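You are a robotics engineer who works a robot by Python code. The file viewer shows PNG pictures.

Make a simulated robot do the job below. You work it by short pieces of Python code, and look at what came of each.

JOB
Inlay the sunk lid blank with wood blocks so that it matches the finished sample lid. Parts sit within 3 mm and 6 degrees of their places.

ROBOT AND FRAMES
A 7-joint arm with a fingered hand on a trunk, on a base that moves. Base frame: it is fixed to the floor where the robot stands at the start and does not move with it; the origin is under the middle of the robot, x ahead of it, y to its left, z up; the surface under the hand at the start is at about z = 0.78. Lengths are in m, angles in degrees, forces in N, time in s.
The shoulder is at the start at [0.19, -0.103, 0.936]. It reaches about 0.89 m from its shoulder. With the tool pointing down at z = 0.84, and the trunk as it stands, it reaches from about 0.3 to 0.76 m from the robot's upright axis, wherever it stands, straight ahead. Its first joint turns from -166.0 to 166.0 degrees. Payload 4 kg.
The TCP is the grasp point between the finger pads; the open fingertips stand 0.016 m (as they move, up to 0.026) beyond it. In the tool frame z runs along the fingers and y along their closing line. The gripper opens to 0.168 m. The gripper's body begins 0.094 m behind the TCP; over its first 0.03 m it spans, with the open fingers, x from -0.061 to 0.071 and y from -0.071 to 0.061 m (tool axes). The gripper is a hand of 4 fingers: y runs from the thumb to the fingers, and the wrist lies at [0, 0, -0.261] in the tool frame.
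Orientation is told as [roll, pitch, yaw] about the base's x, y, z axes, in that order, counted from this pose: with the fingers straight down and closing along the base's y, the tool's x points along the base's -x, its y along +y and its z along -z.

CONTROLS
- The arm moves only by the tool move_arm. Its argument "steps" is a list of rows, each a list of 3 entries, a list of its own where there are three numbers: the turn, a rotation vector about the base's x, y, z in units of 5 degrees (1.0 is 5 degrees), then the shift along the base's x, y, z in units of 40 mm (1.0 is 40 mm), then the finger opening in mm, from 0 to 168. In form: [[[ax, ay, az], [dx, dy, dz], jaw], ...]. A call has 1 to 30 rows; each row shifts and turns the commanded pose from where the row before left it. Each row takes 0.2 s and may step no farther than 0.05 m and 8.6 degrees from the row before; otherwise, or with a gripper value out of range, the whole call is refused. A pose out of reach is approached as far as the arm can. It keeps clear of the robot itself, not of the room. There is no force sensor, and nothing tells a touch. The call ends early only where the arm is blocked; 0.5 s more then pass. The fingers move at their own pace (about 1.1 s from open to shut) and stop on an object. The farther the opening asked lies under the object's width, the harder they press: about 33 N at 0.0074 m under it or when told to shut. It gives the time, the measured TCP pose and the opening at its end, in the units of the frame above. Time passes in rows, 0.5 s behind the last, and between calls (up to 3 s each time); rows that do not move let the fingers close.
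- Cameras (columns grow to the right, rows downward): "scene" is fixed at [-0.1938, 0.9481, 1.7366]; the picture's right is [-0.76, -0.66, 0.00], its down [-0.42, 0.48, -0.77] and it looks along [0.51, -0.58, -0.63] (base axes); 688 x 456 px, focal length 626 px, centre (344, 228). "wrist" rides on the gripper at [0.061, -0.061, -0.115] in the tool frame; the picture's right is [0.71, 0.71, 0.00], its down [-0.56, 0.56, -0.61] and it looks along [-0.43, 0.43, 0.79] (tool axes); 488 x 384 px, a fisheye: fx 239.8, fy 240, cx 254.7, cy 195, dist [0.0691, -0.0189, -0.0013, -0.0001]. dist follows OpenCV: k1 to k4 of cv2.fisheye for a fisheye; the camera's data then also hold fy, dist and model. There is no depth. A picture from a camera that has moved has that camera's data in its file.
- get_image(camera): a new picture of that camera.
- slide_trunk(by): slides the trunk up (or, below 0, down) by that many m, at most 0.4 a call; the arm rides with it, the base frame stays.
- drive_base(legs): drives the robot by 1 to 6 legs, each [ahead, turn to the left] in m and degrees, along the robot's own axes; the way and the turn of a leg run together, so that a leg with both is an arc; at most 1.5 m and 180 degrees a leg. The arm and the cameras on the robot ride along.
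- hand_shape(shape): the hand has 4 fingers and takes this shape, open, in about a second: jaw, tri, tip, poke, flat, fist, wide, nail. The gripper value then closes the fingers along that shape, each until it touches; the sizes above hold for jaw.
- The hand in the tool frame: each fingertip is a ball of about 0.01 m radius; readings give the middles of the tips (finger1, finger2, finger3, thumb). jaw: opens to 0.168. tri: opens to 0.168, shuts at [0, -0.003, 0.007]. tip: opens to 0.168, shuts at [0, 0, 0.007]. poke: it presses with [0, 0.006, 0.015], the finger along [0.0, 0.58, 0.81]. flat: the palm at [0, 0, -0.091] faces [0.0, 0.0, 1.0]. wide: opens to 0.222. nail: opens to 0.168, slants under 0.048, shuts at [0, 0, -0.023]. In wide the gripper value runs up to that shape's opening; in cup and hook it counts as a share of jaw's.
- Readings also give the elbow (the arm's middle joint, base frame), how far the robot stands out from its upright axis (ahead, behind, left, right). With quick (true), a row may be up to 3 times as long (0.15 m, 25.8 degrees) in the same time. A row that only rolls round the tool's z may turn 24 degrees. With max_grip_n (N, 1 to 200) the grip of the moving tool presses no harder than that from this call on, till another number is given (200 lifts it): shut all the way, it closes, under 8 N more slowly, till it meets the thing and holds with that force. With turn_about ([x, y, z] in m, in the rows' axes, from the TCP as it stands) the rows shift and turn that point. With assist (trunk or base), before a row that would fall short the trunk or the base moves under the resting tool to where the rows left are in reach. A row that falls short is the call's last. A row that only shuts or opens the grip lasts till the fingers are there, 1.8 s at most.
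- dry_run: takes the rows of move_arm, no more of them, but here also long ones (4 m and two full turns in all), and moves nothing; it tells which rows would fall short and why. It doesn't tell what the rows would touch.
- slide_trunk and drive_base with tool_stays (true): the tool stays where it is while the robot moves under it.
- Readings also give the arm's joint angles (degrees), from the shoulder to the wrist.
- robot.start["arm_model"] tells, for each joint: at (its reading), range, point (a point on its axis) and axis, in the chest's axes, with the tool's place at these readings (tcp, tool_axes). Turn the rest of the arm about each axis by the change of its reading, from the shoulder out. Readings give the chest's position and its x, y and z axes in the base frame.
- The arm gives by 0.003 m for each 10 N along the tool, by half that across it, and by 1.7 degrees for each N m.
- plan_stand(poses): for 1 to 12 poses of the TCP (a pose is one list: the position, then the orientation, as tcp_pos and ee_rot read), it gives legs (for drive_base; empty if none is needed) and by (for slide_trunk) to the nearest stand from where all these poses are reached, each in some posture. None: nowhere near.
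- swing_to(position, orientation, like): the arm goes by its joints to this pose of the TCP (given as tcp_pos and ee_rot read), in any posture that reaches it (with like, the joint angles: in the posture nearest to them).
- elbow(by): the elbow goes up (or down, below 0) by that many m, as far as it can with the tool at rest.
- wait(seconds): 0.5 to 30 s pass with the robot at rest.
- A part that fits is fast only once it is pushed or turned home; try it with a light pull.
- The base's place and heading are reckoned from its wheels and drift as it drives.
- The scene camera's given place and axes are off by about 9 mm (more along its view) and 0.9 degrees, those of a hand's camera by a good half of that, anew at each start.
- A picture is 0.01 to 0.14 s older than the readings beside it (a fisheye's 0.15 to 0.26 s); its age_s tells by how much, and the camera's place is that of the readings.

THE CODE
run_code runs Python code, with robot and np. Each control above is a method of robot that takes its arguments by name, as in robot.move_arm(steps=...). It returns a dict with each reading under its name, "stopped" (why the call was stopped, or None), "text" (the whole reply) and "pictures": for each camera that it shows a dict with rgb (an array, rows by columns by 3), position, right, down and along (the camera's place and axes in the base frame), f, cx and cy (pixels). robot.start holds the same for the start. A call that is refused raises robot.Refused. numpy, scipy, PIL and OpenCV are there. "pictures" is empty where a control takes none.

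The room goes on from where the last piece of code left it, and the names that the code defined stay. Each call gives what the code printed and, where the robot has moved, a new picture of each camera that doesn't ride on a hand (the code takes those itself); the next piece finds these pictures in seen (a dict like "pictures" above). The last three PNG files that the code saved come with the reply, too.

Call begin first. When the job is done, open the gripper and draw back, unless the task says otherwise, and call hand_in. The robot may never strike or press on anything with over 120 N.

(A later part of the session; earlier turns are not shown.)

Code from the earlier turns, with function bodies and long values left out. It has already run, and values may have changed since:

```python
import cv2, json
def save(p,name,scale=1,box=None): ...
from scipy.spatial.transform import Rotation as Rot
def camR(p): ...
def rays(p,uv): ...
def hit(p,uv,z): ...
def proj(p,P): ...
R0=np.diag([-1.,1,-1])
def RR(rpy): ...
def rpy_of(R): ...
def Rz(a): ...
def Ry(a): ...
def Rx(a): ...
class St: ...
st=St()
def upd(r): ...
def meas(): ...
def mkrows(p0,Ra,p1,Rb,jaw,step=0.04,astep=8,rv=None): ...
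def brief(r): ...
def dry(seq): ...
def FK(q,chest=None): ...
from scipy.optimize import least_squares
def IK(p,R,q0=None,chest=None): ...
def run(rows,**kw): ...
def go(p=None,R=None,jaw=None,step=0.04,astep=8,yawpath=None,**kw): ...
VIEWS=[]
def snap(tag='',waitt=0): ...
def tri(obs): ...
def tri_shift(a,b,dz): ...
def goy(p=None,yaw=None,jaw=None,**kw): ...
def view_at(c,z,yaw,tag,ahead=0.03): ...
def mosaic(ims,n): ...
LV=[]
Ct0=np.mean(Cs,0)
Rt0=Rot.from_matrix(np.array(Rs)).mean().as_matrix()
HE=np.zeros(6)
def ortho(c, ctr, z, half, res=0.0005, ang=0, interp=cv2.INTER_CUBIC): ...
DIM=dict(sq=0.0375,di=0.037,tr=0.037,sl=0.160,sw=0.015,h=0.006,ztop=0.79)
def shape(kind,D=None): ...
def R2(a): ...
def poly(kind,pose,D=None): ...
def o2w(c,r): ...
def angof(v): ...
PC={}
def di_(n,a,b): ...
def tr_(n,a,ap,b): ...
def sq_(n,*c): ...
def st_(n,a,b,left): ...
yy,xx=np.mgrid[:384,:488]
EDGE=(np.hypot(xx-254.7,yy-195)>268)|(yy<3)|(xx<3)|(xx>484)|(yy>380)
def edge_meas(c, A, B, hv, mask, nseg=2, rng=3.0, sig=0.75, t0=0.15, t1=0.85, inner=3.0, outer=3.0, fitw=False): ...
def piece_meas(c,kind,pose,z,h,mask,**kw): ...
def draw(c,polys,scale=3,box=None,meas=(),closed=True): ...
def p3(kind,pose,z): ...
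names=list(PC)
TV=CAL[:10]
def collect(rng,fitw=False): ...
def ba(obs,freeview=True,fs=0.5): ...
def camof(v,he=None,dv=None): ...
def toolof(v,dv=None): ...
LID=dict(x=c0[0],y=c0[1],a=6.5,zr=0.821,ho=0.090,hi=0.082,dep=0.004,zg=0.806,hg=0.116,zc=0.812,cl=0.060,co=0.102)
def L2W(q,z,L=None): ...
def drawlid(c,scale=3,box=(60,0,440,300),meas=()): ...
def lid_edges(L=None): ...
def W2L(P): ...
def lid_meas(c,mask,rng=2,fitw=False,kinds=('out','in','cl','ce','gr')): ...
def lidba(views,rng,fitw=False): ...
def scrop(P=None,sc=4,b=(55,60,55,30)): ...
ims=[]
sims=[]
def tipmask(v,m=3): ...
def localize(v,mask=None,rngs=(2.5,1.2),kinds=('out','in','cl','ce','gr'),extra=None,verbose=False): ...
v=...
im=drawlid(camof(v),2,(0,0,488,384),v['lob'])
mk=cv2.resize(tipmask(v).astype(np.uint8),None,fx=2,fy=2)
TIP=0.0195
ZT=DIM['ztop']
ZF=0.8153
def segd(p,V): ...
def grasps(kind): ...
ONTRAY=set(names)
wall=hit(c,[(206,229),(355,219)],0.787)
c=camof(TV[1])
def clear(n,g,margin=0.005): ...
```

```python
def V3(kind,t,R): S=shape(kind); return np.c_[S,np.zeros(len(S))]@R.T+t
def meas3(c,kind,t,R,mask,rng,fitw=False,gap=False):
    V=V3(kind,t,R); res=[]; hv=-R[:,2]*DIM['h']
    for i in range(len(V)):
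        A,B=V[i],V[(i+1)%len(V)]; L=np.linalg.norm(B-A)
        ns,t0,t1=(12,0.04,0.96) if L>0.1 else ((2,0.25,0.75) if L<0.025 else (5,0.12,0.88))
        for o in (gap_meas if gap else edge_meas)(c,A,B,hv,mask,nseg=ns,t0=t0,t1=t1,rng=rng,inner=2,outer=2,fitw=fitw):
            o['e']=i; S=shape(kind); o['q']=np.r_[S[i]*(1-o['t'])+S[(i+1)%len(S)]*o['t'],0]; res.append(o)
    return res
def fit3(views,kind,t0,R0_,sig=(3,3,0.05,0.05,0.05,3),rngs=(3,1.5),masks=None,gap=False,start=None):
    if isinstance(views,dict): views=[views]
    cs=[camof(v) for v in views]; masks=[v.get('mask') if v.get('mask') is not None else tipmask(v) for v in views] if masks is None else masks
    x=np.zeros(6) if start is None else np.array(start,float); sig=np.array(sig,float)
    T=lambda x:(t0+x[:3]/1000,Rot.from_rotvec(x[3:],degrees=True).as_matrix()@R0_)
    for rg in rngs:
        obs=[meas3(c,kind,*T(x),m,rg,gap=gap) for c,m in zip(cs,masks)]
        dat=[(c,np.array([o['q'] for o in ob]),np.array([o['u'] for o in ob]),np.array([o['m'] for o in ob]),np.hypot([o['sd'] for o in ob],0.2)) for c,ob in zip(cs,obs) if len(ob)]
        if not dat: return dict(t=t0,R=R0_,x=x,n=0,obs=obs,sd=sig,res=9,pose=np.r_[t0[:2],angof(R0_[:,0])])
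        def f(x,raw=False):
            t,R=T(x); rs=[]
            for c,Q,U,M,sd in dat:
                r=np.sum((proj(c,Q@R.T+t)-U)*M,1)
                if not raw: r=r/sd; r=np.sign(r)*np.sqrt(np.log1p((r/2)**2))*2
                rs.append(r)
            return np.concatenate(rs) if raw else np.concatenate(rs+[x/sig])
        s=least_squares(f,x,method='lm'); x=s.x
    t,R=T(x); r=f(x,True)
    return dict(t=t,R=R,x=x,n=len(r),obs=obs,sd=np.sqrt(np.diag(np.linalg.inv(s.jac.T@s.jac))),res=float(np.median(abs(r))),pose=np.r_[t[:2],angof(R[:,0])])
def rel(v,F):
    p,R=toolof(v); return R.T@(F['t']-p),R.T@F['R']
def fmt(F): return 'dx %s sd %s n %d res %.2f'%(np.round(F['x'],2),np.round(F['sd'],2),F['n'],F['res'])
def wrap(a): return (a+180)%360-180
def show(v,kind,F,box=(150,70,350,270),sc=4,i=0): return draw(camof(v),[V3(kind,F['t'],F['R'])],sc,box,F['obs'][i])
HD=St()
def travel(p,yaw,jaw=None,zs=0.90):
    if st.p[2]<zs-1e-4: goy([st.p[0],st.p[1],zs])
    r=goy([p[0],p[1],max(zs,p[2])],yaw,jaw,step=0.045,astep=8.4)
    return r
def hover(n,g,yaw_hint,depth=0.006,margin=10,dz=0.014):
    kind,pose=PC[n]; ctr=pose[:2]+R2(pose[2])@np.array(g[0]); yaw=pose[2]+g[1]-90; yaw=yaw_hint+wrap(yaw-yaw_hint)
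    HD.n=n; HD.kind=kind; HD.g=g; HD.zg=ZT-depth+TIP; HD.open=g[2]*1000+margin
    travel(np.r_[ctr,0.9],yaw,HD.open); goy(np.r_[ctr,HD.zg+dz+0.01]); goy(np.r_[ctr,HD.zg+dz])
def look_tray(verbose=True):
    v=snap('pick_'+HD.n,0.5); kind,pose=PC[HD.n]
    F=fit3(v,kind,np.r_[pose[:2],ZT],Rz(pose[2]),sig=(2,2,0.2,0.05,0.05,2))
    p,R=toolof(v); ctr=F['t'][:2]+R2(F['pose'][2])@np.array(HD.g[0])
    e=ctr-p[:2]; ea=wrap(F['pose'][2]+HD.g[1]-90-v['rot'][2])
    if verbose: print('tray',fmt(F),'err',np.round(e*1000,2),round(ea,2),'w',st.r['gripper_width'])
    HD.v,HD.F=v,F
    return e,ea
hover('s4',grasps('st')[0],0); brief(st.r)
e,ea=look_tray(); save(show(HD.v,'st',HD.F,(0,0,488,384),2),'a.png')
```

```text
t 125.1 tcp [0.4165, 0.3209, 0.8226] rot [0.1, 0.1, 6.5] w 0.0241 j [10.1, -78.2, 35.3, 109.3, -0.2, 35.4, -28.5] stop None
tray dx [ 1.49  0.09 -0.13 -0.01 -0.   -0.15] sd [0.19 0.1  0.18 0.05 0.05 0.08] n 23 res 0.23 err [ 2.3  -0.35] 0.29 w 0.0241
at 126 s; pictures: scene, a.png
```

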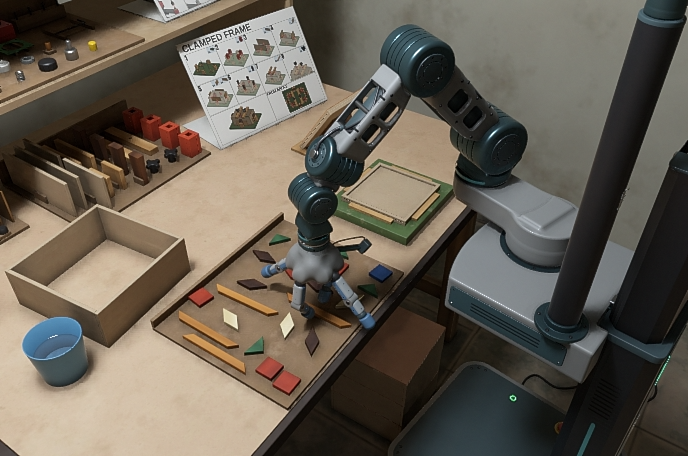

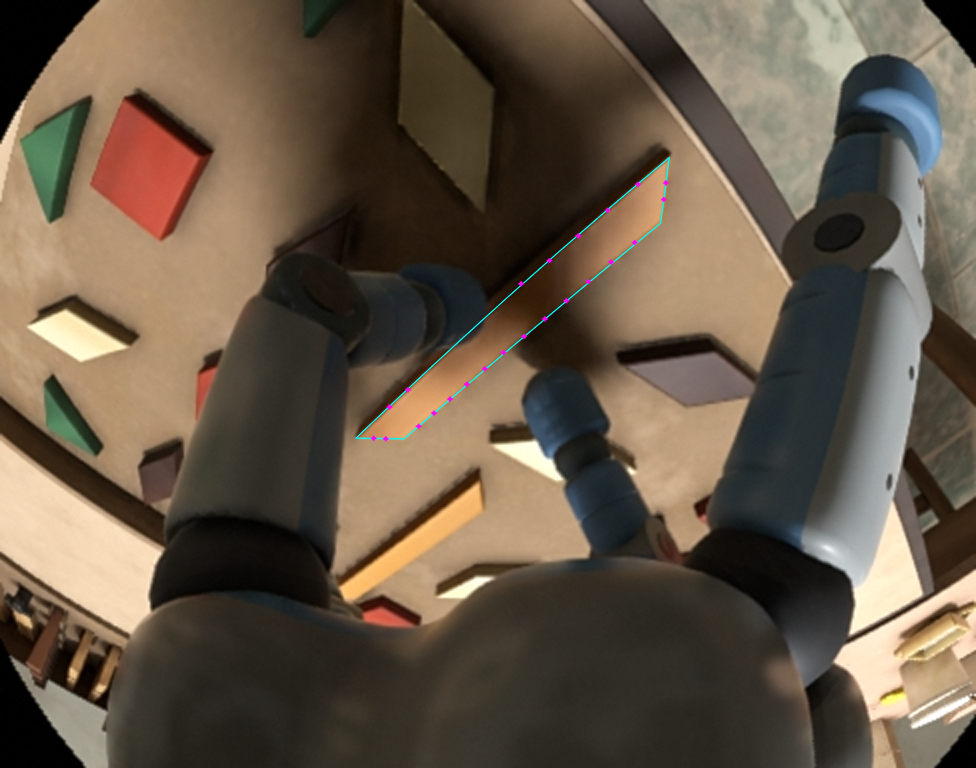

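```python
def nudge(dxy=(0,0),da=0,z=None,**kw):
    return goy(np.r_[st.p[:2]+dxy,st.p[2] if z is None else z],st.yaw+da,**kw)
nudge(e,ea); nudge(z=HD.zg,step=0.007); e,ea=look_tray()
r=go(jaw=0,max_grip_n=5); print(r['time_s'],r['gripper_width'],r['fingertips'])
e,ea=look_tray(); print(st.r['fingertips']); v1,F1=HD.v,HD.F; HD.t,HD.R=rel(v1,F1); print(HD.t*1000,Rot.from_matrix(HD.R@R0).as_rotvec(degrees=True))
a=show(v1,'st',F1,(130,50,380,270),3)
nudge(z=HD.zg+0.015,step=0.005)
def look_hand(v,sig=(1,1,1,3,3,2),rngs=(3,1.5),gap=False):
    p,R=toolof(v); F=fit3(v,HD.kind,p+R@HD.t,R@HD.R,sig=sig,rngs=rngs,gap=gap); return F
v=snap('lift',0.5); F=look_hand(v); print(fmt(F),st.r['gripper_width'],st.r['fingertips'])
save(np.hstack([a,show(v,'st',F,(130,50,380,270),3)]),'a.png')
```

```text
tray dx [ 1.47  0.74 -0.04 -0.01 -0.01 -0.06] sd [0.19 0.1  0.17 0.05 0.05 0.07] n 25 res 0.26 err [-0.74  1.06] 0.39 w 0.0241
128.8 0.0072 [[0.1144, 0.0, -0.005], [0.0005, 0.0145, 0.0059], [-0.1152, 0.0002, -0.0049], [-0.0001, -0.013, 0.0068]]
tray dx [ 1.28  0.64 -0.11 -0.   -0.   -0.24] sd [0.2  0.12 0.18 0.05 0.05 0.09] n 15 res 0.15 err [-0.61  0.69] 0.21 w 0.0072
[[0.1063, -0.0002, 0.001], [0.0005, 0.0145, 0.0059], [-0.107, -0.0001, -0.0001], [-0.0001, -0.013, 0.0068]]
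[ 0.5005  0.7254 13.8628] [ 0.1038 -0.0995 -0.2115]
dx [-0.1  -0.87 -0.42 -0.42  0.41 -0.14] sd [0.55 0.51 0.9  2.89 2.39 1.22] n 8 res 0.36 0.0 [[0.1144, -0.0005, -0.0051], [-0.0006, 0.0071, 0.0066], [-0.1137, 0.0004, -0.0055], [0.0, -0.0084, 0.0061]]
at 131 s; pictures: scene, a.png
```

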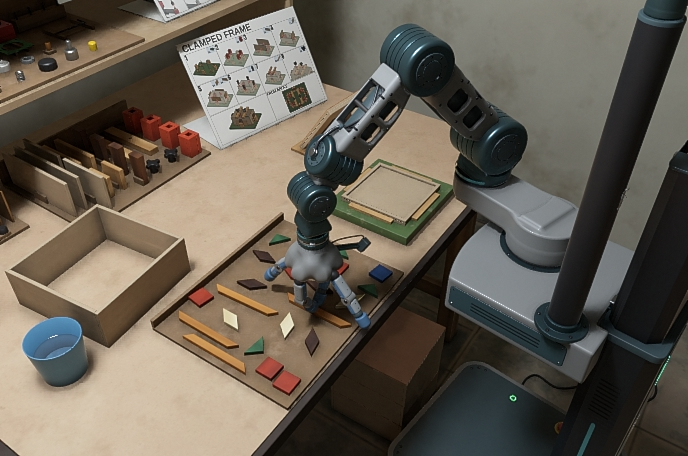

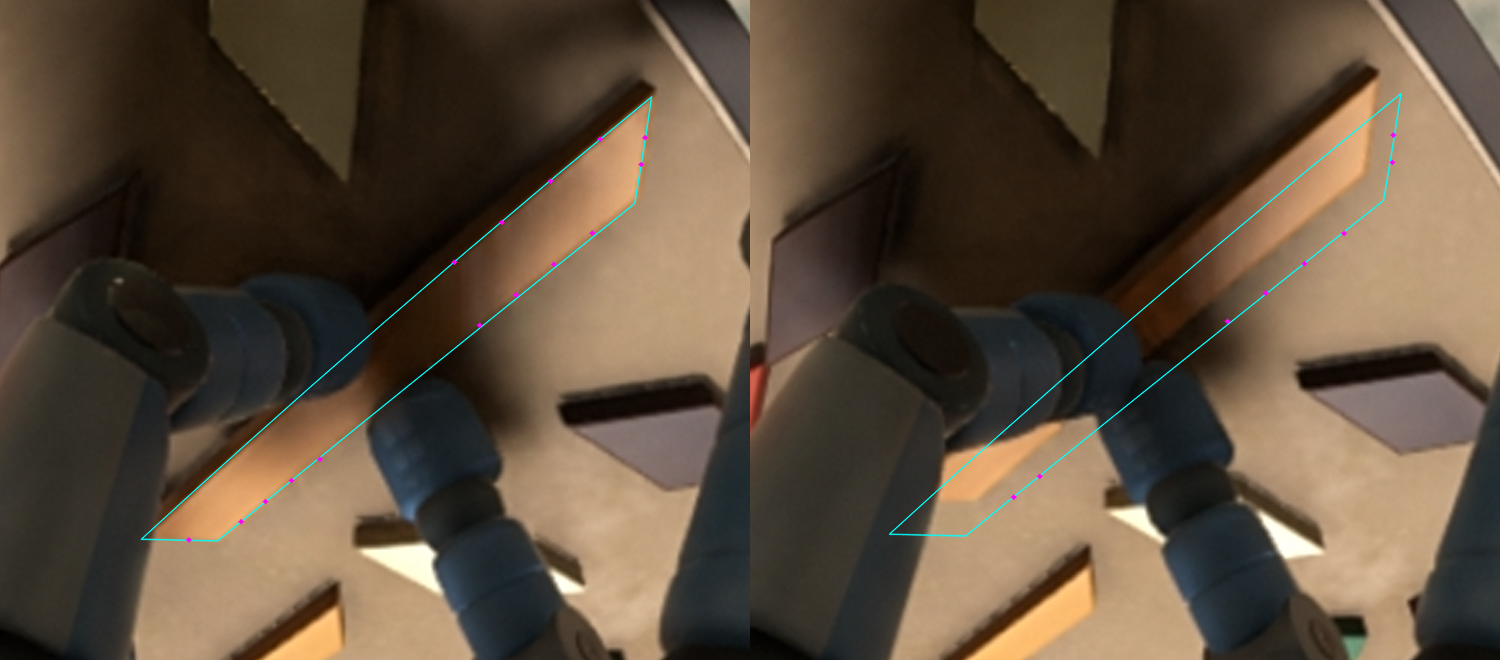

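```python
r=go(jaw=25)
tv=[x for x in VIEWS if x['tag']=='touch'][-1]
def tipdraw(v,box,sc=8):
    c=camof(v); p,R=toolof(v); im=cv2.resize(np.clip(255*(v['rgb']/255.)**0.6,0,255).astype(np.uint8),None,fx=sc,fy=sc,interpolation=cv2.INTER_CUBIC)
    for t in v['tips']:
        P=p+R@np.array(t); d=P-c['position']; d/=np.linalg.norm(d); a=np.cross(d,[0,0,1]); a/=np.linalg.norm(a); b=np.cross(d,a)
        th=np.linspace(0,2*np.pi,40); C=P+0.01*(np.cos(th)[:,None]*a+np.sin(th)[:,None]*b)
        uv=(proj(c,C)+0.5)*sc-0.5; cv2.polylines(im,[np.round(uv).astype(np.int32)],True,(255,255,0),1,cv2.LINE_AA)
    return im[box[1]*sc:box[3]*sc,box[0]*sc:box[2]*sc]
n26=[x for x in VIEWS if x['tag']=='nail37'][0]
save(np.hstack([tipdraw(tv,(190,120,320,250),7),tipdraw(n26,(190,140,320,270),7)]),'a.png')
save(np.hstack([tipdraw(LV[0],(80,40,180,140),6),tipdraw(LV[0],(140,210,240,310),6),tipdraw(LV[0],(290,210,390,310),6)]),'b.png')
save(np.hstack([tipdraw(v1,(190,120,320,250),7),tipdraw(v,(190,120,320,250),7)]),'c.png')
```

```text
at 132 s; pictures: scene, a.png, b.png, c.png
```

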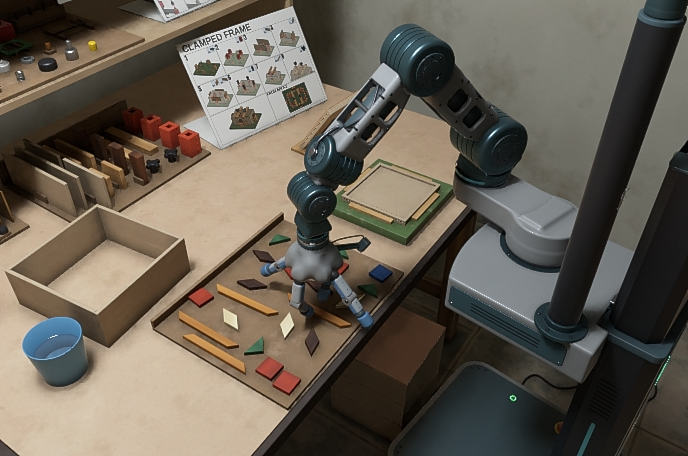

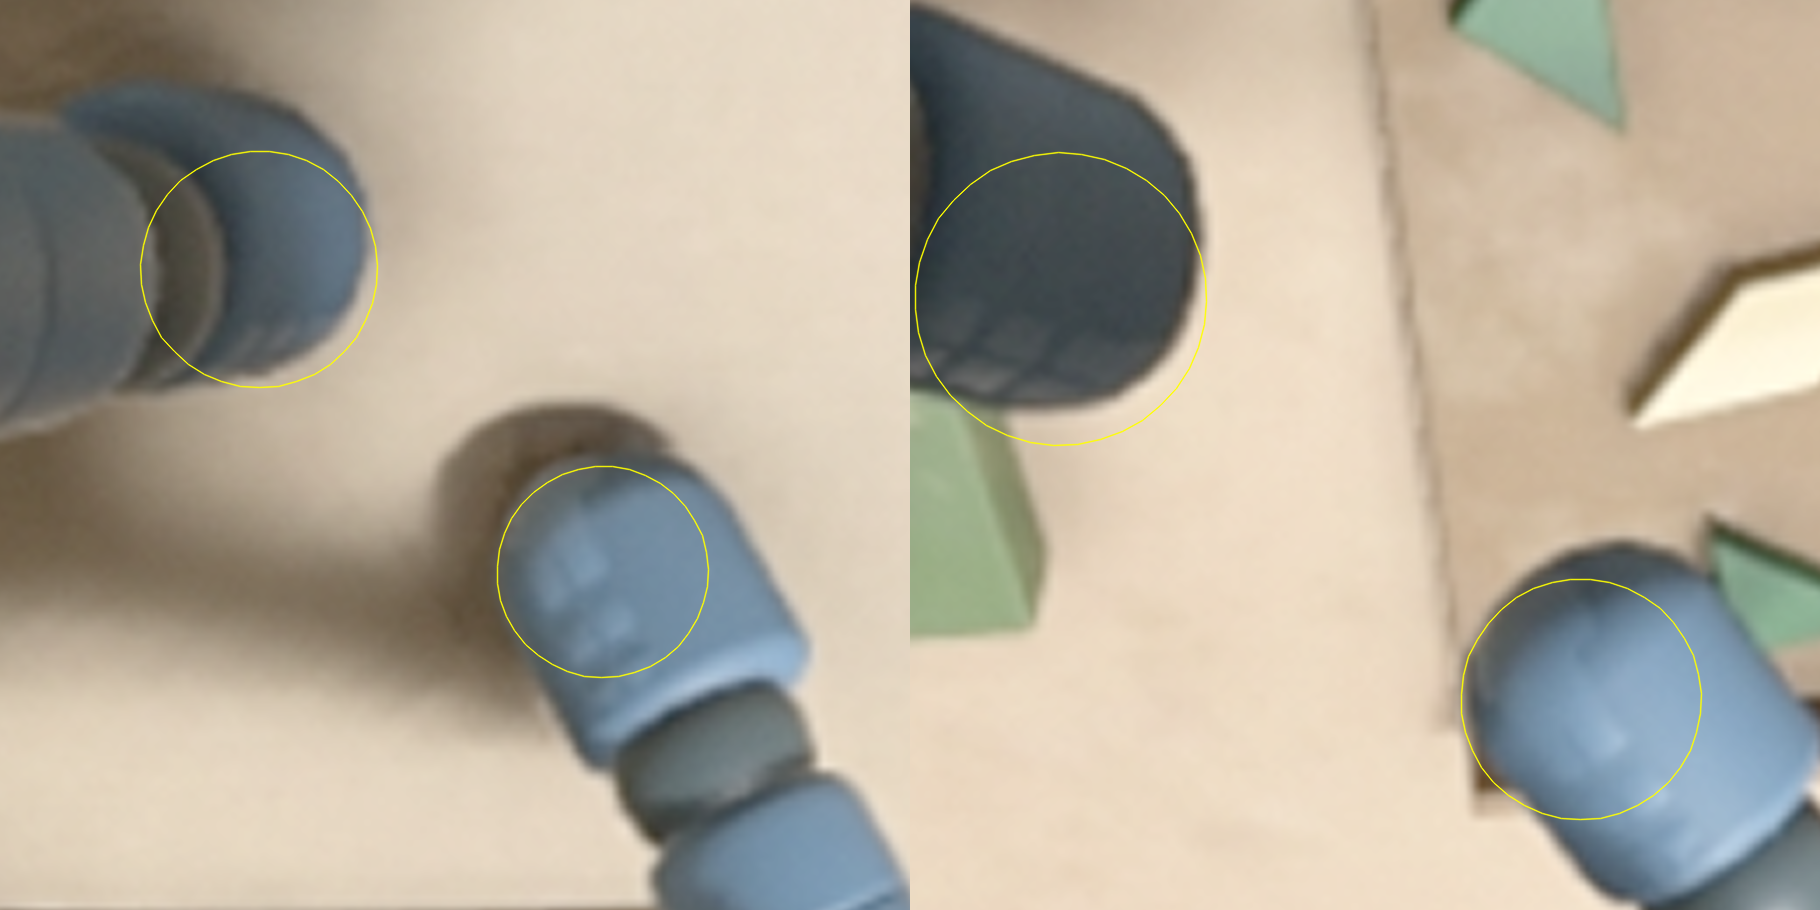

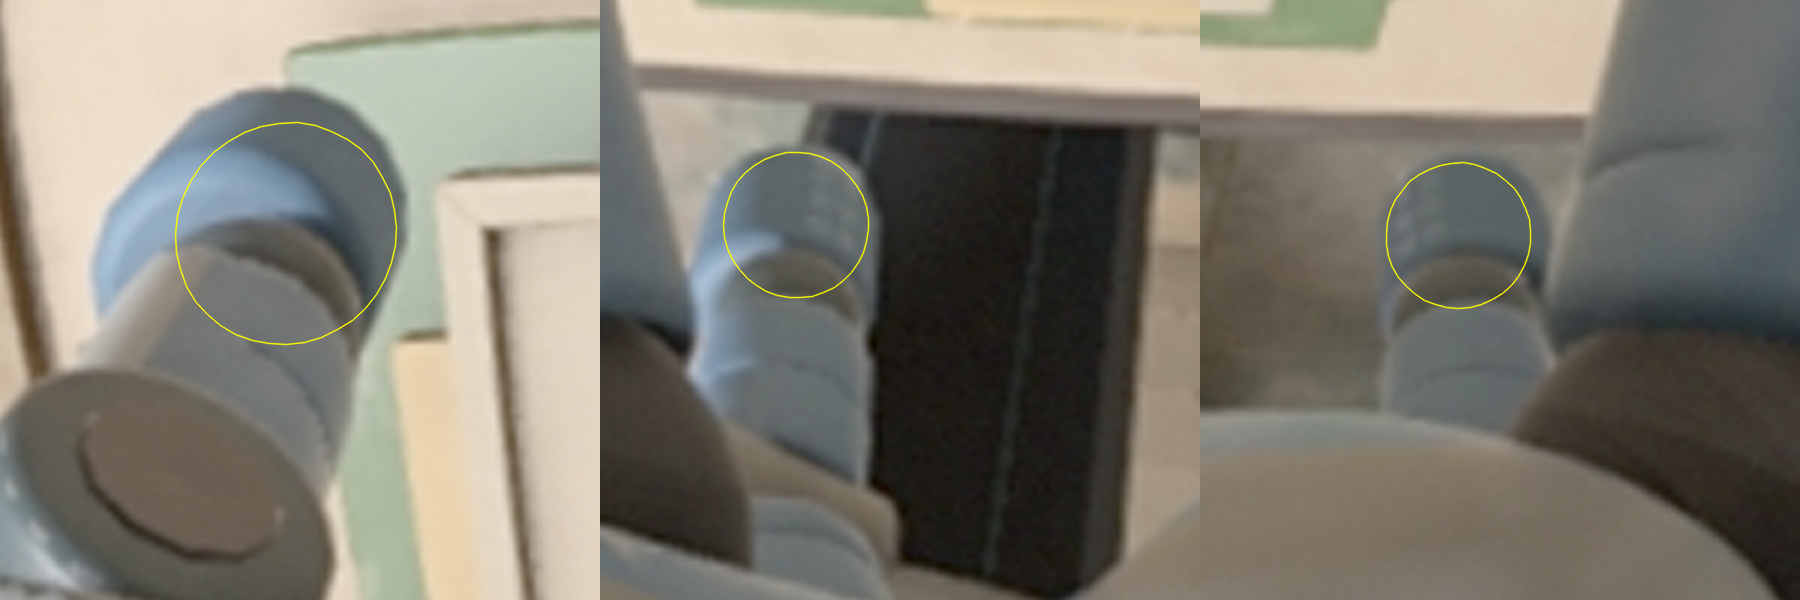

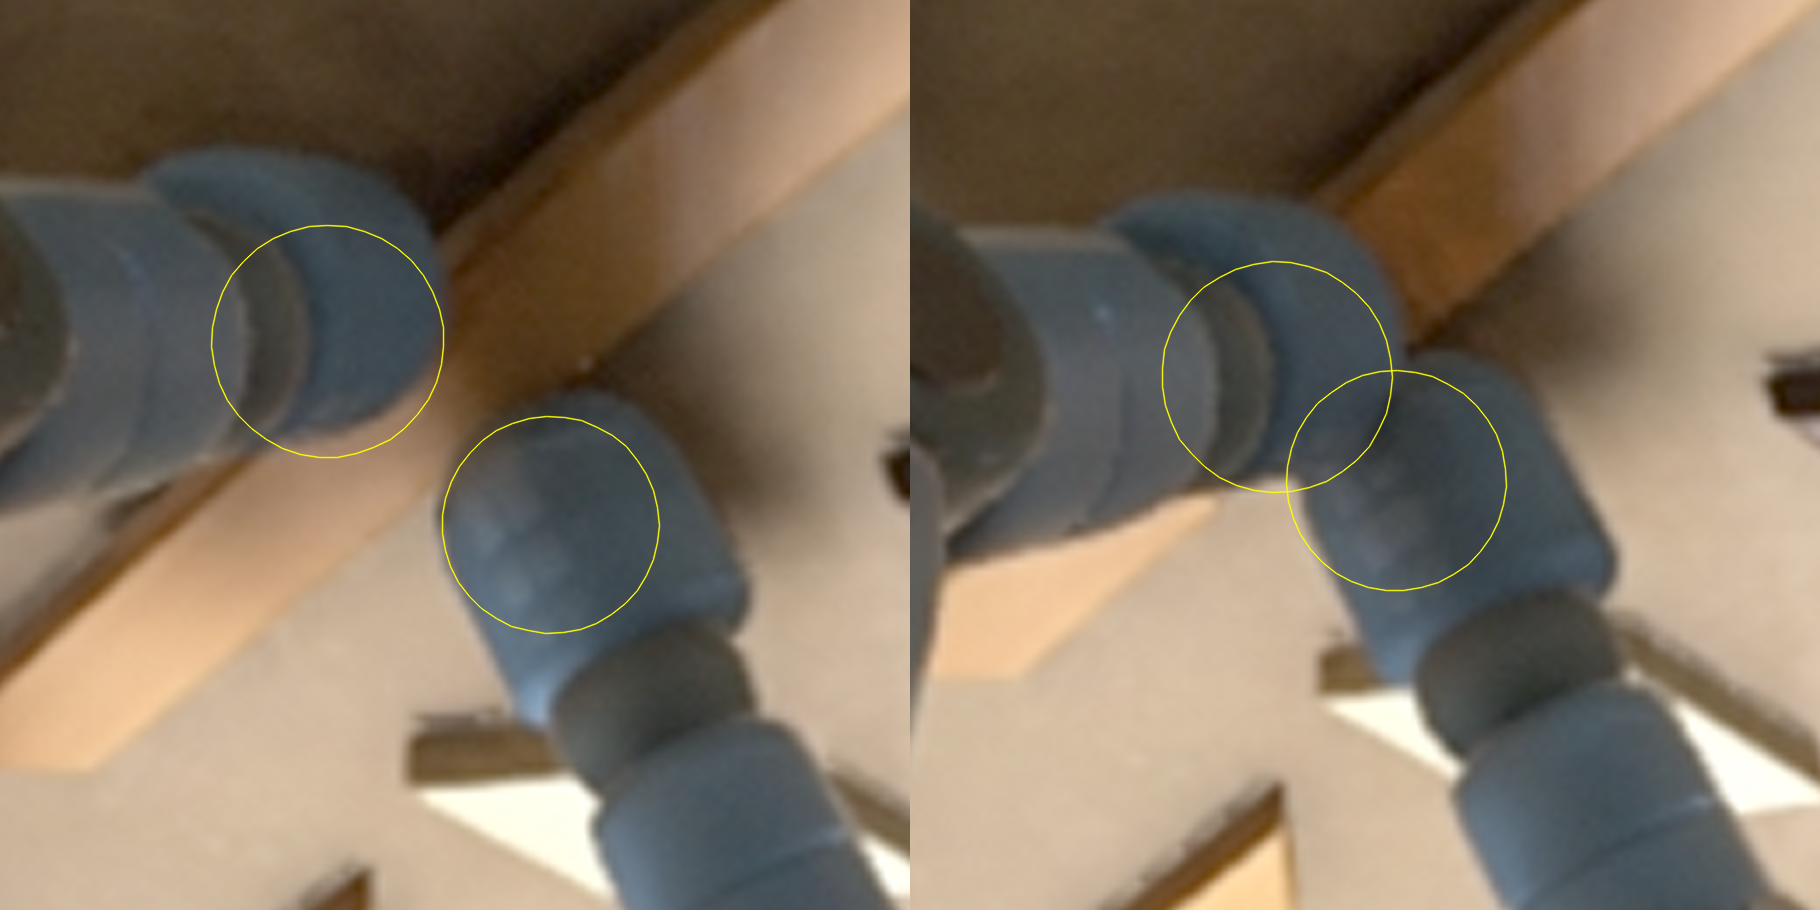

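```python
HD.zg=ZT-0.0085+TIP
e,ea=look_tray(); nudge(e,ea); nudge(z=HD.zg,step=0.007); e,ea=look_tray(); print(st.r['tcp_pos'],st.p)
r=go(jaw=4,max_grip_n=5); print(r['time_s'],r['gripper_width'],r['fingertips'])
e,ea=look_tray(); print(st.r['fingertips'],st.r['tcp_pos']); v1,F1=HD.v,HD.F; HD.t,HD.R=rel(v1,F1); print(HD.t*1000,Rot.from_matrix(HD.R@R0).as_rotvec(degrees=True))
a=show(v1,'st',F1,(130,50,380,270),3)
nudge(z=HD.zg+0.006,step=0.003)
v=snap('lift',0.5); F=look_hand(v); print(fmt(F),st.r['gripper_width'],st.r['fingertips'])
save(np.hstack([a,show(v,'st',F,(130,50,380,270),3)]),'a.png')
```

```text
tray dx [ 1.21 -0.35 -0.09 -0.01 -0.01 -0.25] sd [0.19 0.1  0.18 0.05 0.05 0.07] n 24 res 0.22 err [-0.82 -0.  ] 0.2 w 0.0259
tray dx [ 1.28  0.31 -0.12 -0.01 -0.   -0.08] sd [0.18 0.1  0.17 0.05 0.05 0.07] n 25 res 0.24 err [0.27 0.33] -0.24 w 0.0262
[0.4192, 0.3202, 0.8066] [0.4208 0.3191 0.8067]
135.4 0.0181 [[0.1121, 0.0, -0.0044], [0.0003, 0.014, 0.0053], [-0.1133, 0.0001, -0.004], [0.0, -0.0155, 0.0042]]
tray dx [ 1.52  0.03 -0.11 -0.    0.   -0.12] sd [0.19 0.11 0.17 0.05 0.05 0.08] n 19 res 0.23 err [0.51 0.05] -0.27 w 0.0174
[[0.106, 0.0003, 0.0016], [0.0003, 0.014, 0.0053], [-0.1065, 0.0003, 0.0012], [0.0, -0.0155, 0.0042]] [0.4192, 0.3202, 0.8067]
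[-0.5317 -0.0326 11.1177] [ 0.1032 -0.0978  0.2676]
dx [-0.15  1.04  0.14 -3.35 -1.26 -0.35] sd [0.99 0.48 0.89 1.95 1.91 0.96] n 10 res 0.11 0.0081 [[0.1228, -0.0001, -0.0114], [-0.0001, 0.0087, 0.0042], [-0.1204, -0.0011, -0.0088], [0.0004, -0.01, 0.0048]]
at 137 s; pictures: scene, a.png
```

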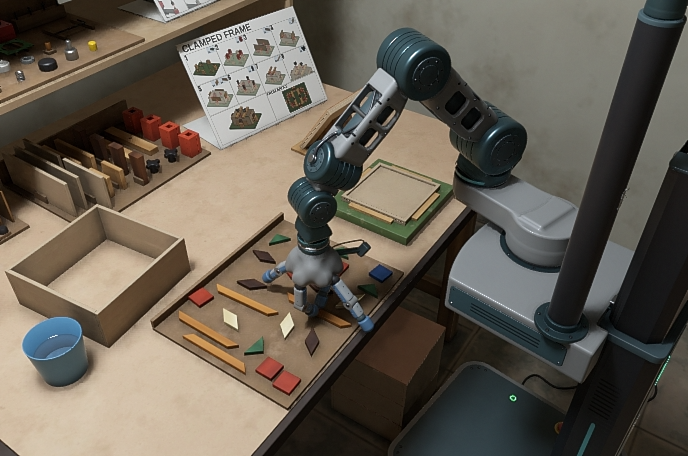

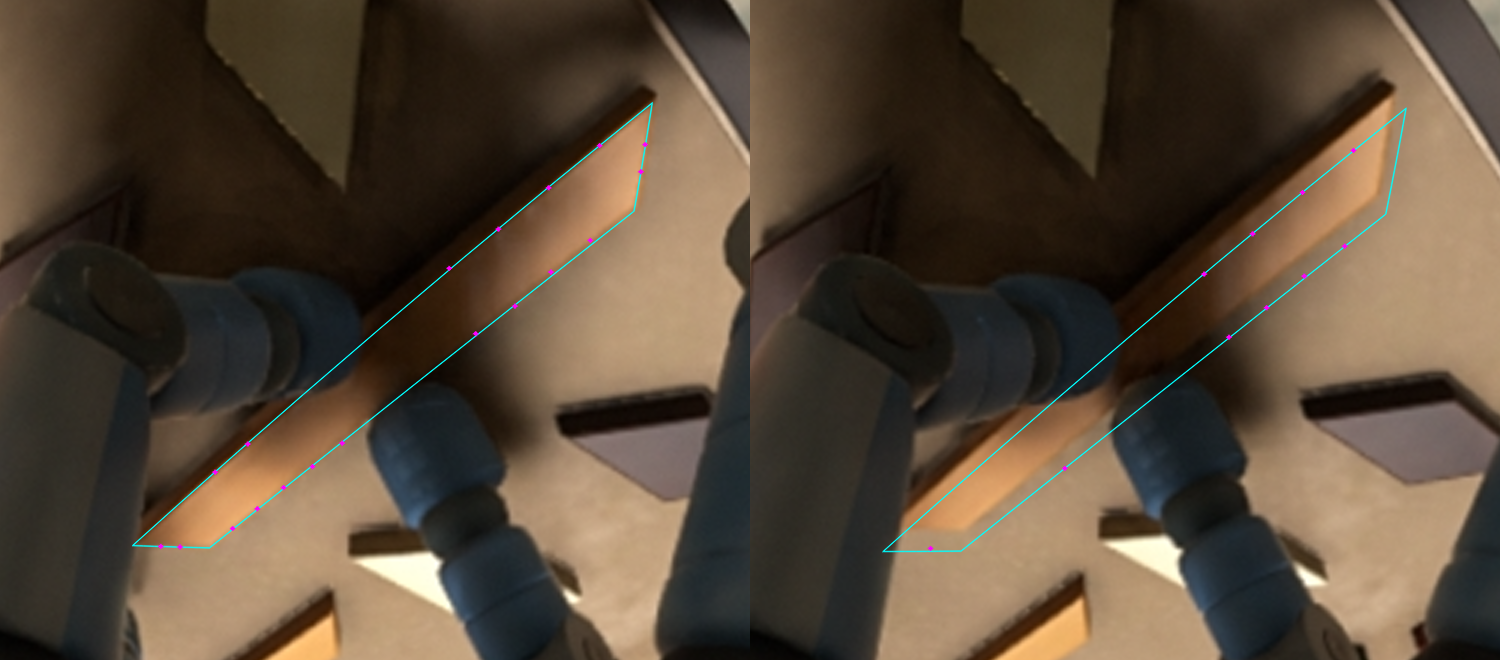

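```python
go(jaw=26)
def tipsay(tag=''):
    t=np.array(st.r['fingertips'])*1000
    print(tag,'w %.1f'%(st.r['gripper_width']*1000),'f2',t[1],'th',t[3],'side',t[0],'z',st.r['tcp_pos'][2],round(st.p[2],4))
HD.zg=ZT-0.0078+TIP
e,ea=look_tray(); nudge(e,ea); nudge(z=HD.zg,step=0.007); e,ea=look_tray(); tipsay('down')
ims=[]
for j in (20,16,12.5,9):
    go(jaw=j,max_grip_n=3); v=snap('c',0.5); tipsay(j); ims.append(tipdraw(v,(190,120,320,250),4))
e,ea=look_tray(); v1,F1=HD.v,HD.F; HD.t,HD.R=rel(v1,F1); print(HD.t*1000)
for dz in (0.002,0.005):
    nudge(z=HD.zg+dz,step=0.002); v=snap('lift',0.5); tipsay(dz); F=look_hand(v); print(fmt(F)); ims.append(tipdraw(v,(190,120,320,250),4))
save(mosaic(ims,3),'a.png')
# knuckle positions
for tag,px in (('tip48',(141,135)),('tip26',(160,143)),('tip12',(174,152)),('nail48',(92,117)),('nail37',(100,119)),('nail26',(111,122)),('nail15',(126,125))):
    x=[q for q in VIEWS if q['tag']==tag][0]; c=camof(x); p,R=toolof(x); d=R.T@rays(c,px)[0]; o=R.T@(c['position']-p); K=o+d*(0.011-o[0])/d[0]; t=np.array(x['tips'][3])
    print(tag,K*1000,t*1000,np.degrees(np.arctan2(t[1]-K[1],t[2]-K[2])),np.hypot(*(t-K)[1:]))
```

```text
tray dx [ 1.16 -0.26 -0.04 -0.01 -0.01 -0.07] sd [0.19 0.1  0.17 0.05 0.05 0.07] n 25 res 0.23 err [0.24 0.09] -0.23 w 0.0264
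tray dx [ 1.52 -0.18 -0.08 -0.01 -0.   -0.06] sd [0.19 0.1  0.17 0.05 0.05 0.07] n 25 res 0.22 err [ 0.31 -0.05] -0.21 w 0.0265
down w 26.5 f2 [-0.6 21.3  5.9] th [ -0.6 -22.    6.5] side [124.4   0.1 -12.6] z 0.8078 0.8074
20 w 19.1 f2 [-0.4 18.8  7.2] th [  0.6 -19.3   6.6] side [124.    0.2 -11.8] z 0.8078 0.8074
16 w 16.8 f2 [ 0.2 17.2  5.2] th [  0.4 -17.8   6.8] side [124.2  -0.5 -12.9] z 0.8079 0.8074
12.5 w 15.3 f2 [ 0.6 15.1  5.4] th [  0.  -14.7   6. ] side [112.7  -0.4  -3.3] z 0.8079 0.8074
9 w 15.4 f2 [ 0.6 15.1  5.4] th [  0.  -14.7   6. ] side [113.3  -0.5  -4.5] z 0.8079 0.8074
tray dx [ 1.53  0.75  0.02 -0.   -0.01 -0.18] sd [0.19 0.11 0.18 0.05 0.05 0.08] n 18 res 0.20 err [0.29 0.89] -0.33 w 0.0154
[-0.4213  0.8252 11.8439]
0.002 w 15.3 f2 [-0.1 13.7  5.5] th [  0.7 -14.4   5.3] side [110.9   0.2  -3.3] z 0.8081 0.8094
dx [-0.32 -0.15 -1.51 -3.44 -0.7   0.02] sd [0.32 0.3  0.73 1.19 0.7  0.38] n 18 res 0.13
0.005 w 13.8 f2 [0.2 9.9 4.2] th [ -0.6 -14.2   4.6] side [113.7  -0.4  -5.3] z 0.8127 0.8124
dx [ 0.08 -0.69 -0.48 -2.19  2.17 -1.07] sd [0.93 0.42 0.84 2.2  0.93 0.58] n 12 res 0.33
tip48 [ 11.     -64.6277 -43.4065] [ -0.5 -32.4   7.3] 32.43895966584407 0.060081410405474316
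tip26 [ 11.     -57.5408 -39.9419] [ -0.6 -22.3   5.6] 37.73310892440323 0.057584498669774706
tip12 [ 11.     -51.3392 -38.925 ] [  0.4 -15.5   7.3] 37.78722578163977 0.058491012579796484
nail48 [ 11.     -80.4328 -52.44  ] [  0.4 -32.  -22.5] 58.27664213272745 0.05693975177145554
nail37 [ 11.     -78.2471 -50.669 ] [  0.3 -27.3 -23.2] 61.66792959191 0.05788054163036842
nail26 [ 11.     -75.0888 -48.2473] [ -0.8 -21.9 -22.9] 64.51973770808122 0.058919755370289664
nail15 [ 11.     -70.8906 -44.2343] [  0.1 -16.8 -23.3] 68.84238724015138 0.058000328858436485
at 149 s; pictures: scene, a.png
```

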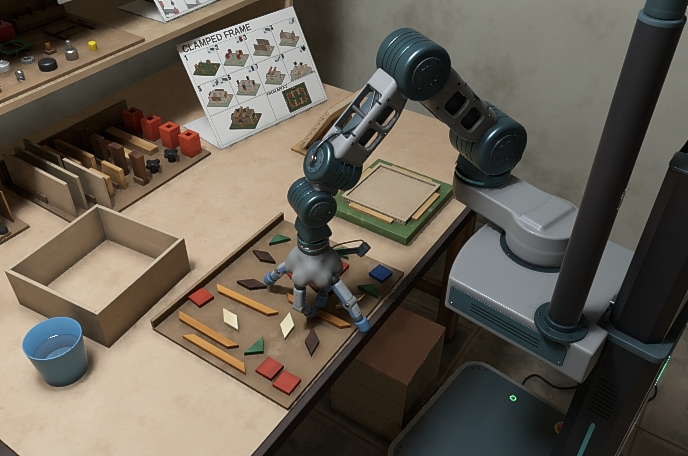

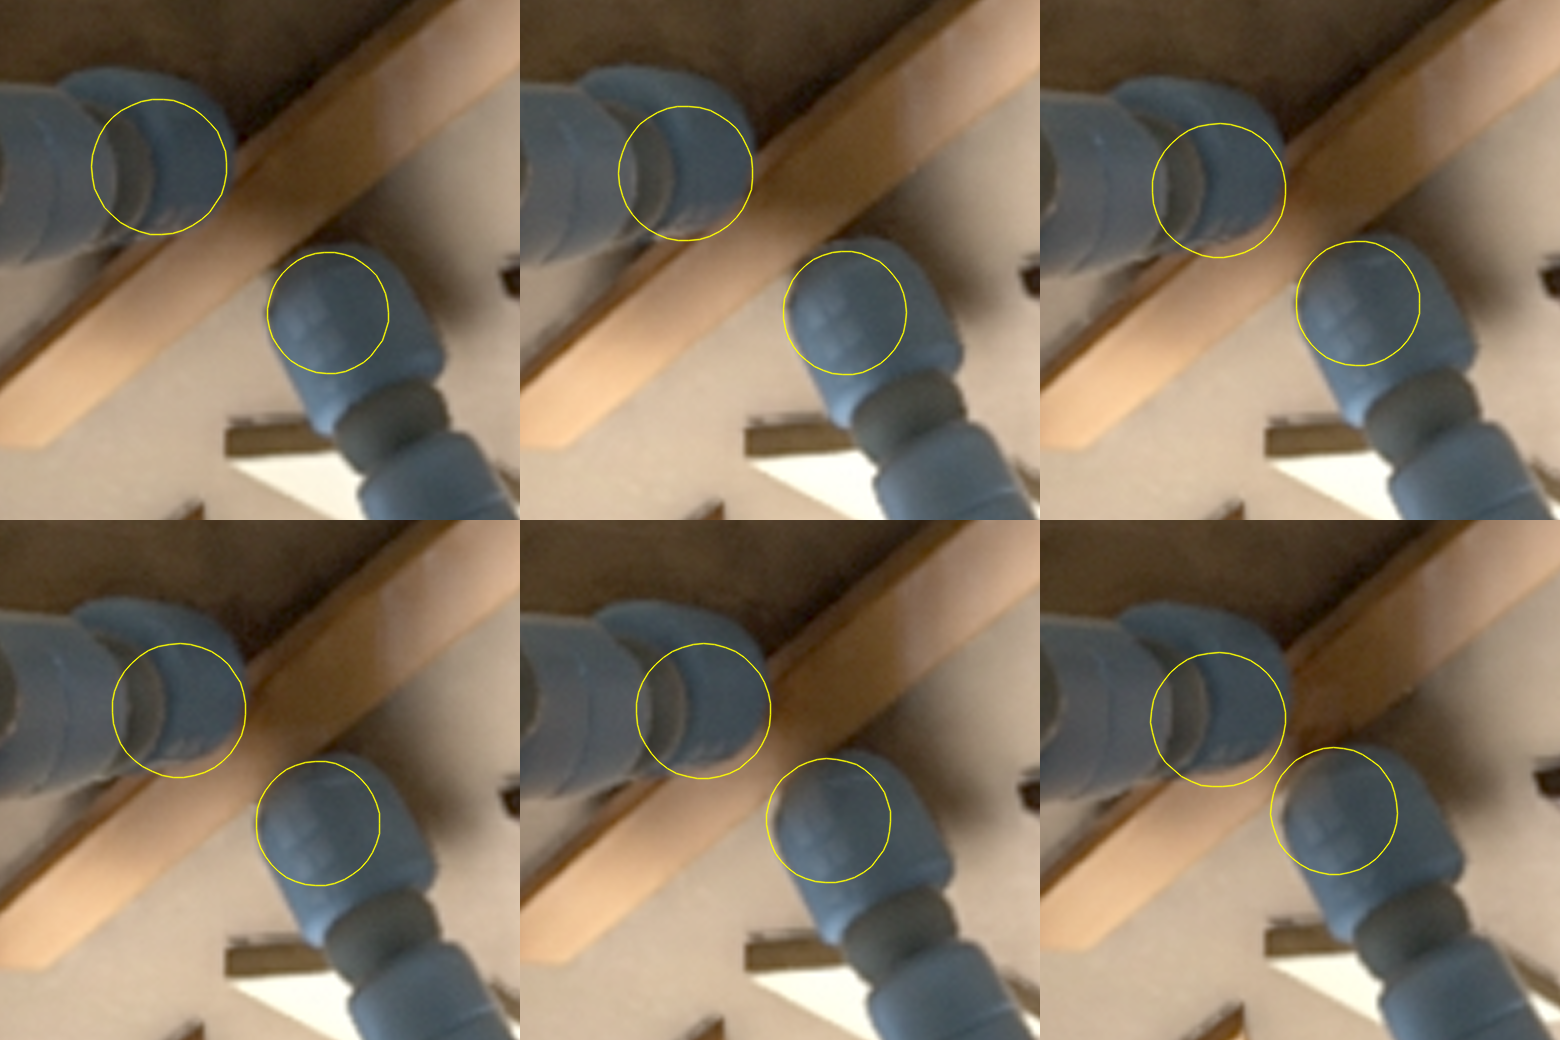

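```python
go(jaw=26); goy([st.p[0],st.p[1],0.90]); travel([LID['x'],LID['y'],0.9],LID['a'],60)
r=upd(robot.hand_shape(shape='nail')); go(jaw=26)
# general hand mask from tip positions (finger model)
Bse=np.array([0.0505,-0.1085])
def knuckle(y,z,L2=0.058):
    return None
KN=np.array([[32.4,7.3,64.6,-43.4],[22.3,5.6,57.5,-39.9],[15.5,7.3,51.3,-38.9],[32,-22.5,80.4,-52.4],[27.3,-23.2,78.2,-50.7],[21.9,-22.9,75.1,-48.2],[16.8,-23.3,70.9,-44.2]])
s=least_squares(lambda x:np.hypot(KN[:,2]-x[0],KN[:,3]-x[1])-x[2],[40,-100,60]); print(s.x,s.fun)
goy([LID['x'],LID['y'],0.83]); v=snap('n',0.5); save(v,'a.png',2); tipsay()
```

```text
[ 45.4165 -89.9539  51.3292] [-0.9777  0.1626  0.0626 -0.0053 -0.1859 -0.0993  1.0429]
 w 26.0 f2 [  0.2  23.1 -23.3] th [ -0.3 -22.5 -23.7] side [124.1   0.5 -12.9] z 0.8298 0.83
at 159 s; pictures: scene, a.png
```

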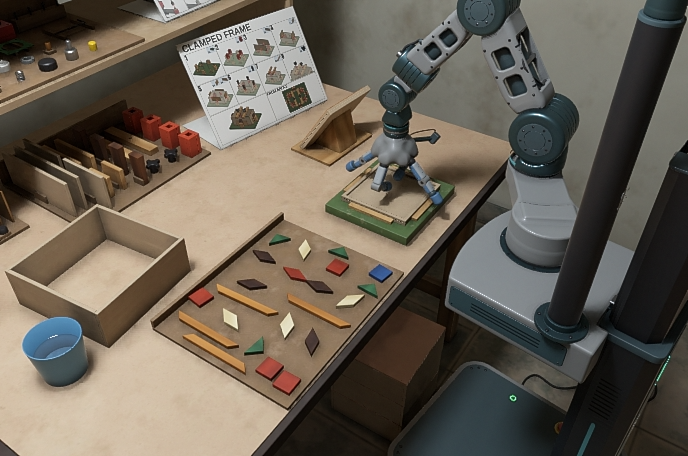

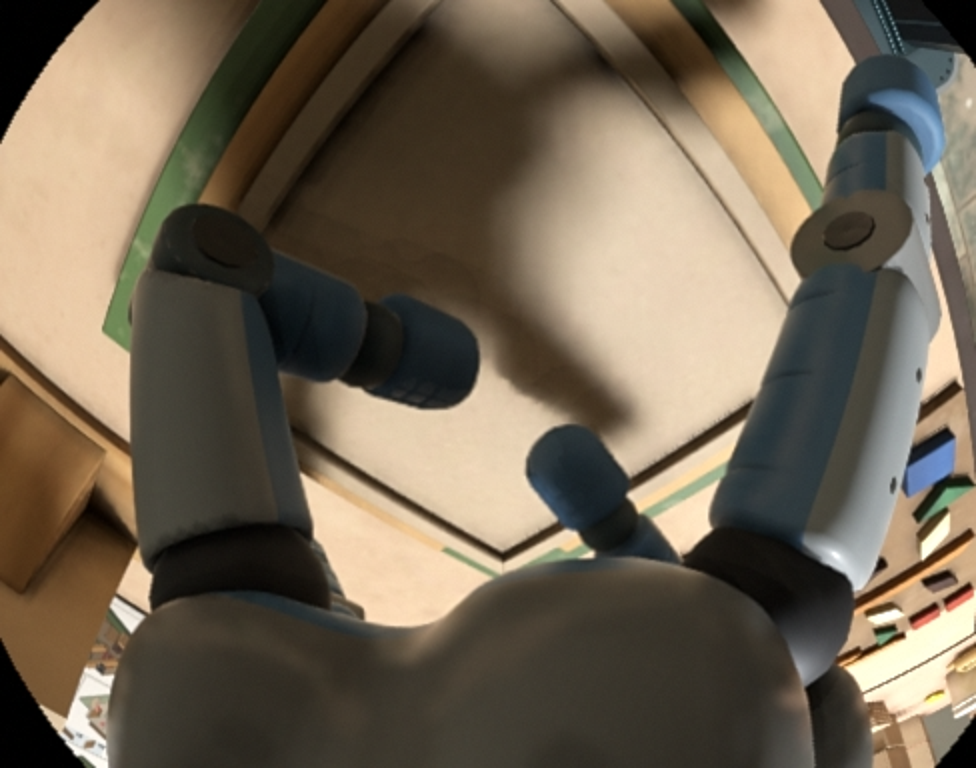

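```python
_c=dict(position=Ct0+HE[:3],f=239.8,fy=240.,cx=254.7,cy=195.,dist=VIEWS[0]['dist']); _R=Rot.from_rotvec(HE[3:]).as_matrix()@Rt0; _c.update(right=_R[:,0],down=_R[:,1],along=_R[:,2]); CT=_c
RAYS=rays(CT,np.c_[xx.ravel(),yy.ravel()]).astype(np.float32)
PALM=np.zeros((384,488),np.uint8)
cv2.fillPoly(PALM,[np.array([(50,384),(55,320),(72,298),(72,262),(160,255),(170,300),(215,308),(240,284),(275,276),(340,277),(355,252),(432,280),(428,340),(440,384)],np.int32)],1)
def finger_pts(t,dirv):
    r=t[0]*dirv[0]+t[1]*dirv[1]; B=np.array([0.0454,-0.090]); T=np.array([r,t[2]]); d=np.linalg.norm(T-B); L1,L2=0.0513,0.058
    d=min(d,L1+L2-1e-6); a=(L1**2-L2**2+d*d)/(2*d); hh=np.sqrt(max(L1**2-a*a,0)); u=(T-B)/np.linalg.norm(T-B); K=B+a*u+hh*np.array([u[1],-u[0]])
    f=lambda q:np.array([q[0]*dirv[0],q[0]*dirv[1],q[1]])
    return f(B),f(K),f(T)
DIRS=[(1,0),(0,1),(-1,0),(0,-1)]
def tipmask(v,m=0.0):
    if 'mask' in v: return v['mask']
    M=PALM.ravel()>0
    for t,dv_ in zip(v['tips'],DIRS):
        B,K,T=finger_pts(np.array(t),dv_); ax=(T-K)/np.linalg.norm(T-K)
        nb=np.cross(ax,np.cross([0,0,1],[dv_[0],dv_[1],0])); 
        if nb@np.r_[dv_,0]+nb[2]*0.5<0: nb=-nb
        sph=[(B+(K-B)*s,0.0155) for s in np.linspace(0,1,8)]+[(K+(T-K)*s+nb*0.001,0.0125) for s in np.linspace(0,0.7,7)]+[(T-ax*s+nb*0.002,0.0128) for s in (0.002,0.007,0.012)]
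        for P,rad in sph:
            w=(P-CT['position']).astype(np.float32); d=np.linalg.norm(w); M=M|(RAYS@w>np.sqrt(max(d*d-(rad+m)**2,0)))
    v['mask']=M.reshape(384,488)|EDGE
    return v['mask']
def maskshow(v,im,sc):
    mk=cv2.resize(tipmask(v).astype(np.uint8),None,fx=sc,fy=sc); im[cv2.morphologyEx(mk,cv2.MORPH_GRADIENT,np.ones((2,2)))>0]=255; return im
for z in (0.816,0.812,0.810,0.808,0.807,0.806,0.805,0.804):
    goy([LID['x'],LID['y'],z]); v=snap('touchn',0.5); p=localize(v)
    print(z,'vis-cmd',(p-st.p)*1000,v['sd'][:3],len(v['lob'])); tipsay('   ')
    if p[2]-z>0.0015: break
save(maskshow(v,drawlid(camof(v),2,(0,0,488,384),v['lob']),2),'a.png')
```

```text
0.816 vis-cmd [-0.8102  0.0926 -0.3005] [0.0601 0.0924 0.1205] 19
    w 26.0 f2 [  0.2  23.1 -23.3] th [ -0.3 -22.5 -23.7] side [124.1   0.5 -12.9] z 0.8158 0.816
0.812 vis-cmd [-0.8532  1.5608 -0.3423] [0.0636 0.0816 0.1138] 23
    w 26.0 f2 [  0.2  23.1 -23.3] th [ -0.3 -22.5 -23.7] side [124.1   0.5 -12.9] z 0.8112 0.812
0.81 vis-cmd [-0.1023  0.8338 -0.3782] [0.0649 0.0794 0.1124] 24
    w 26.0 f2 [  0.2  23.1 -23.3] th [ -0.3 -22.5 -23.7] side [124.1   0.5 -12.9] z 0.8086 0.81
0.808 vis-cmd [-0.1911  0.8323  0.066 ] [0.0662 0.0826 0.1243] 23
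    w 26.0 f2 [  0.2  23.1 -23.3] th [ -0.3 -22.5 -23.7] side [124.1   0.5 -12.9] z 0.8075 0.808
0.807 vis-cmd [-0.2865  0.7622 -0.171 ] [0.0638 0.0827 0.1292] 22
    w 26.0 f2 [  0.2  23.1 -23.3] th [ -0.3 -22.5 -23.7] side [124.1   0.5 -12.9] z 0.8064 0.807
0.806 vis-cmd [-0.1895  0.7619 -0.165 ] [0.0654 0.0826 0.125 ] 22
    w 26.0 f2 [  0.2  23.1 -23.3] th [ -0.3 -22.5 -23.7] side [124.1   0.5 -12.9] z 0.8054 0.806
0.805 vis-cmd [-0.4197  0.635   0.2862] [0.0642 0.0815 0.1238] 22
    w 26.0 f2 [  0.2  23.1 -23.3] th [ -0.3 -22.5 -23.7] side [124.1   0.5 -12.9] z 0.806 0.805
0.804 vis-cmd [-0.3739  0.5671  0.3967] [0.0677 0.0839 0.1401] 22
    w 26.0 f2 [  0.2  23.1 -23.3] th [ -0.3 -22.5 -23.7] side [124.1   0.5 -12.9] z 0.8051 0.804
at 167 s; pictures: scene, a.png
```

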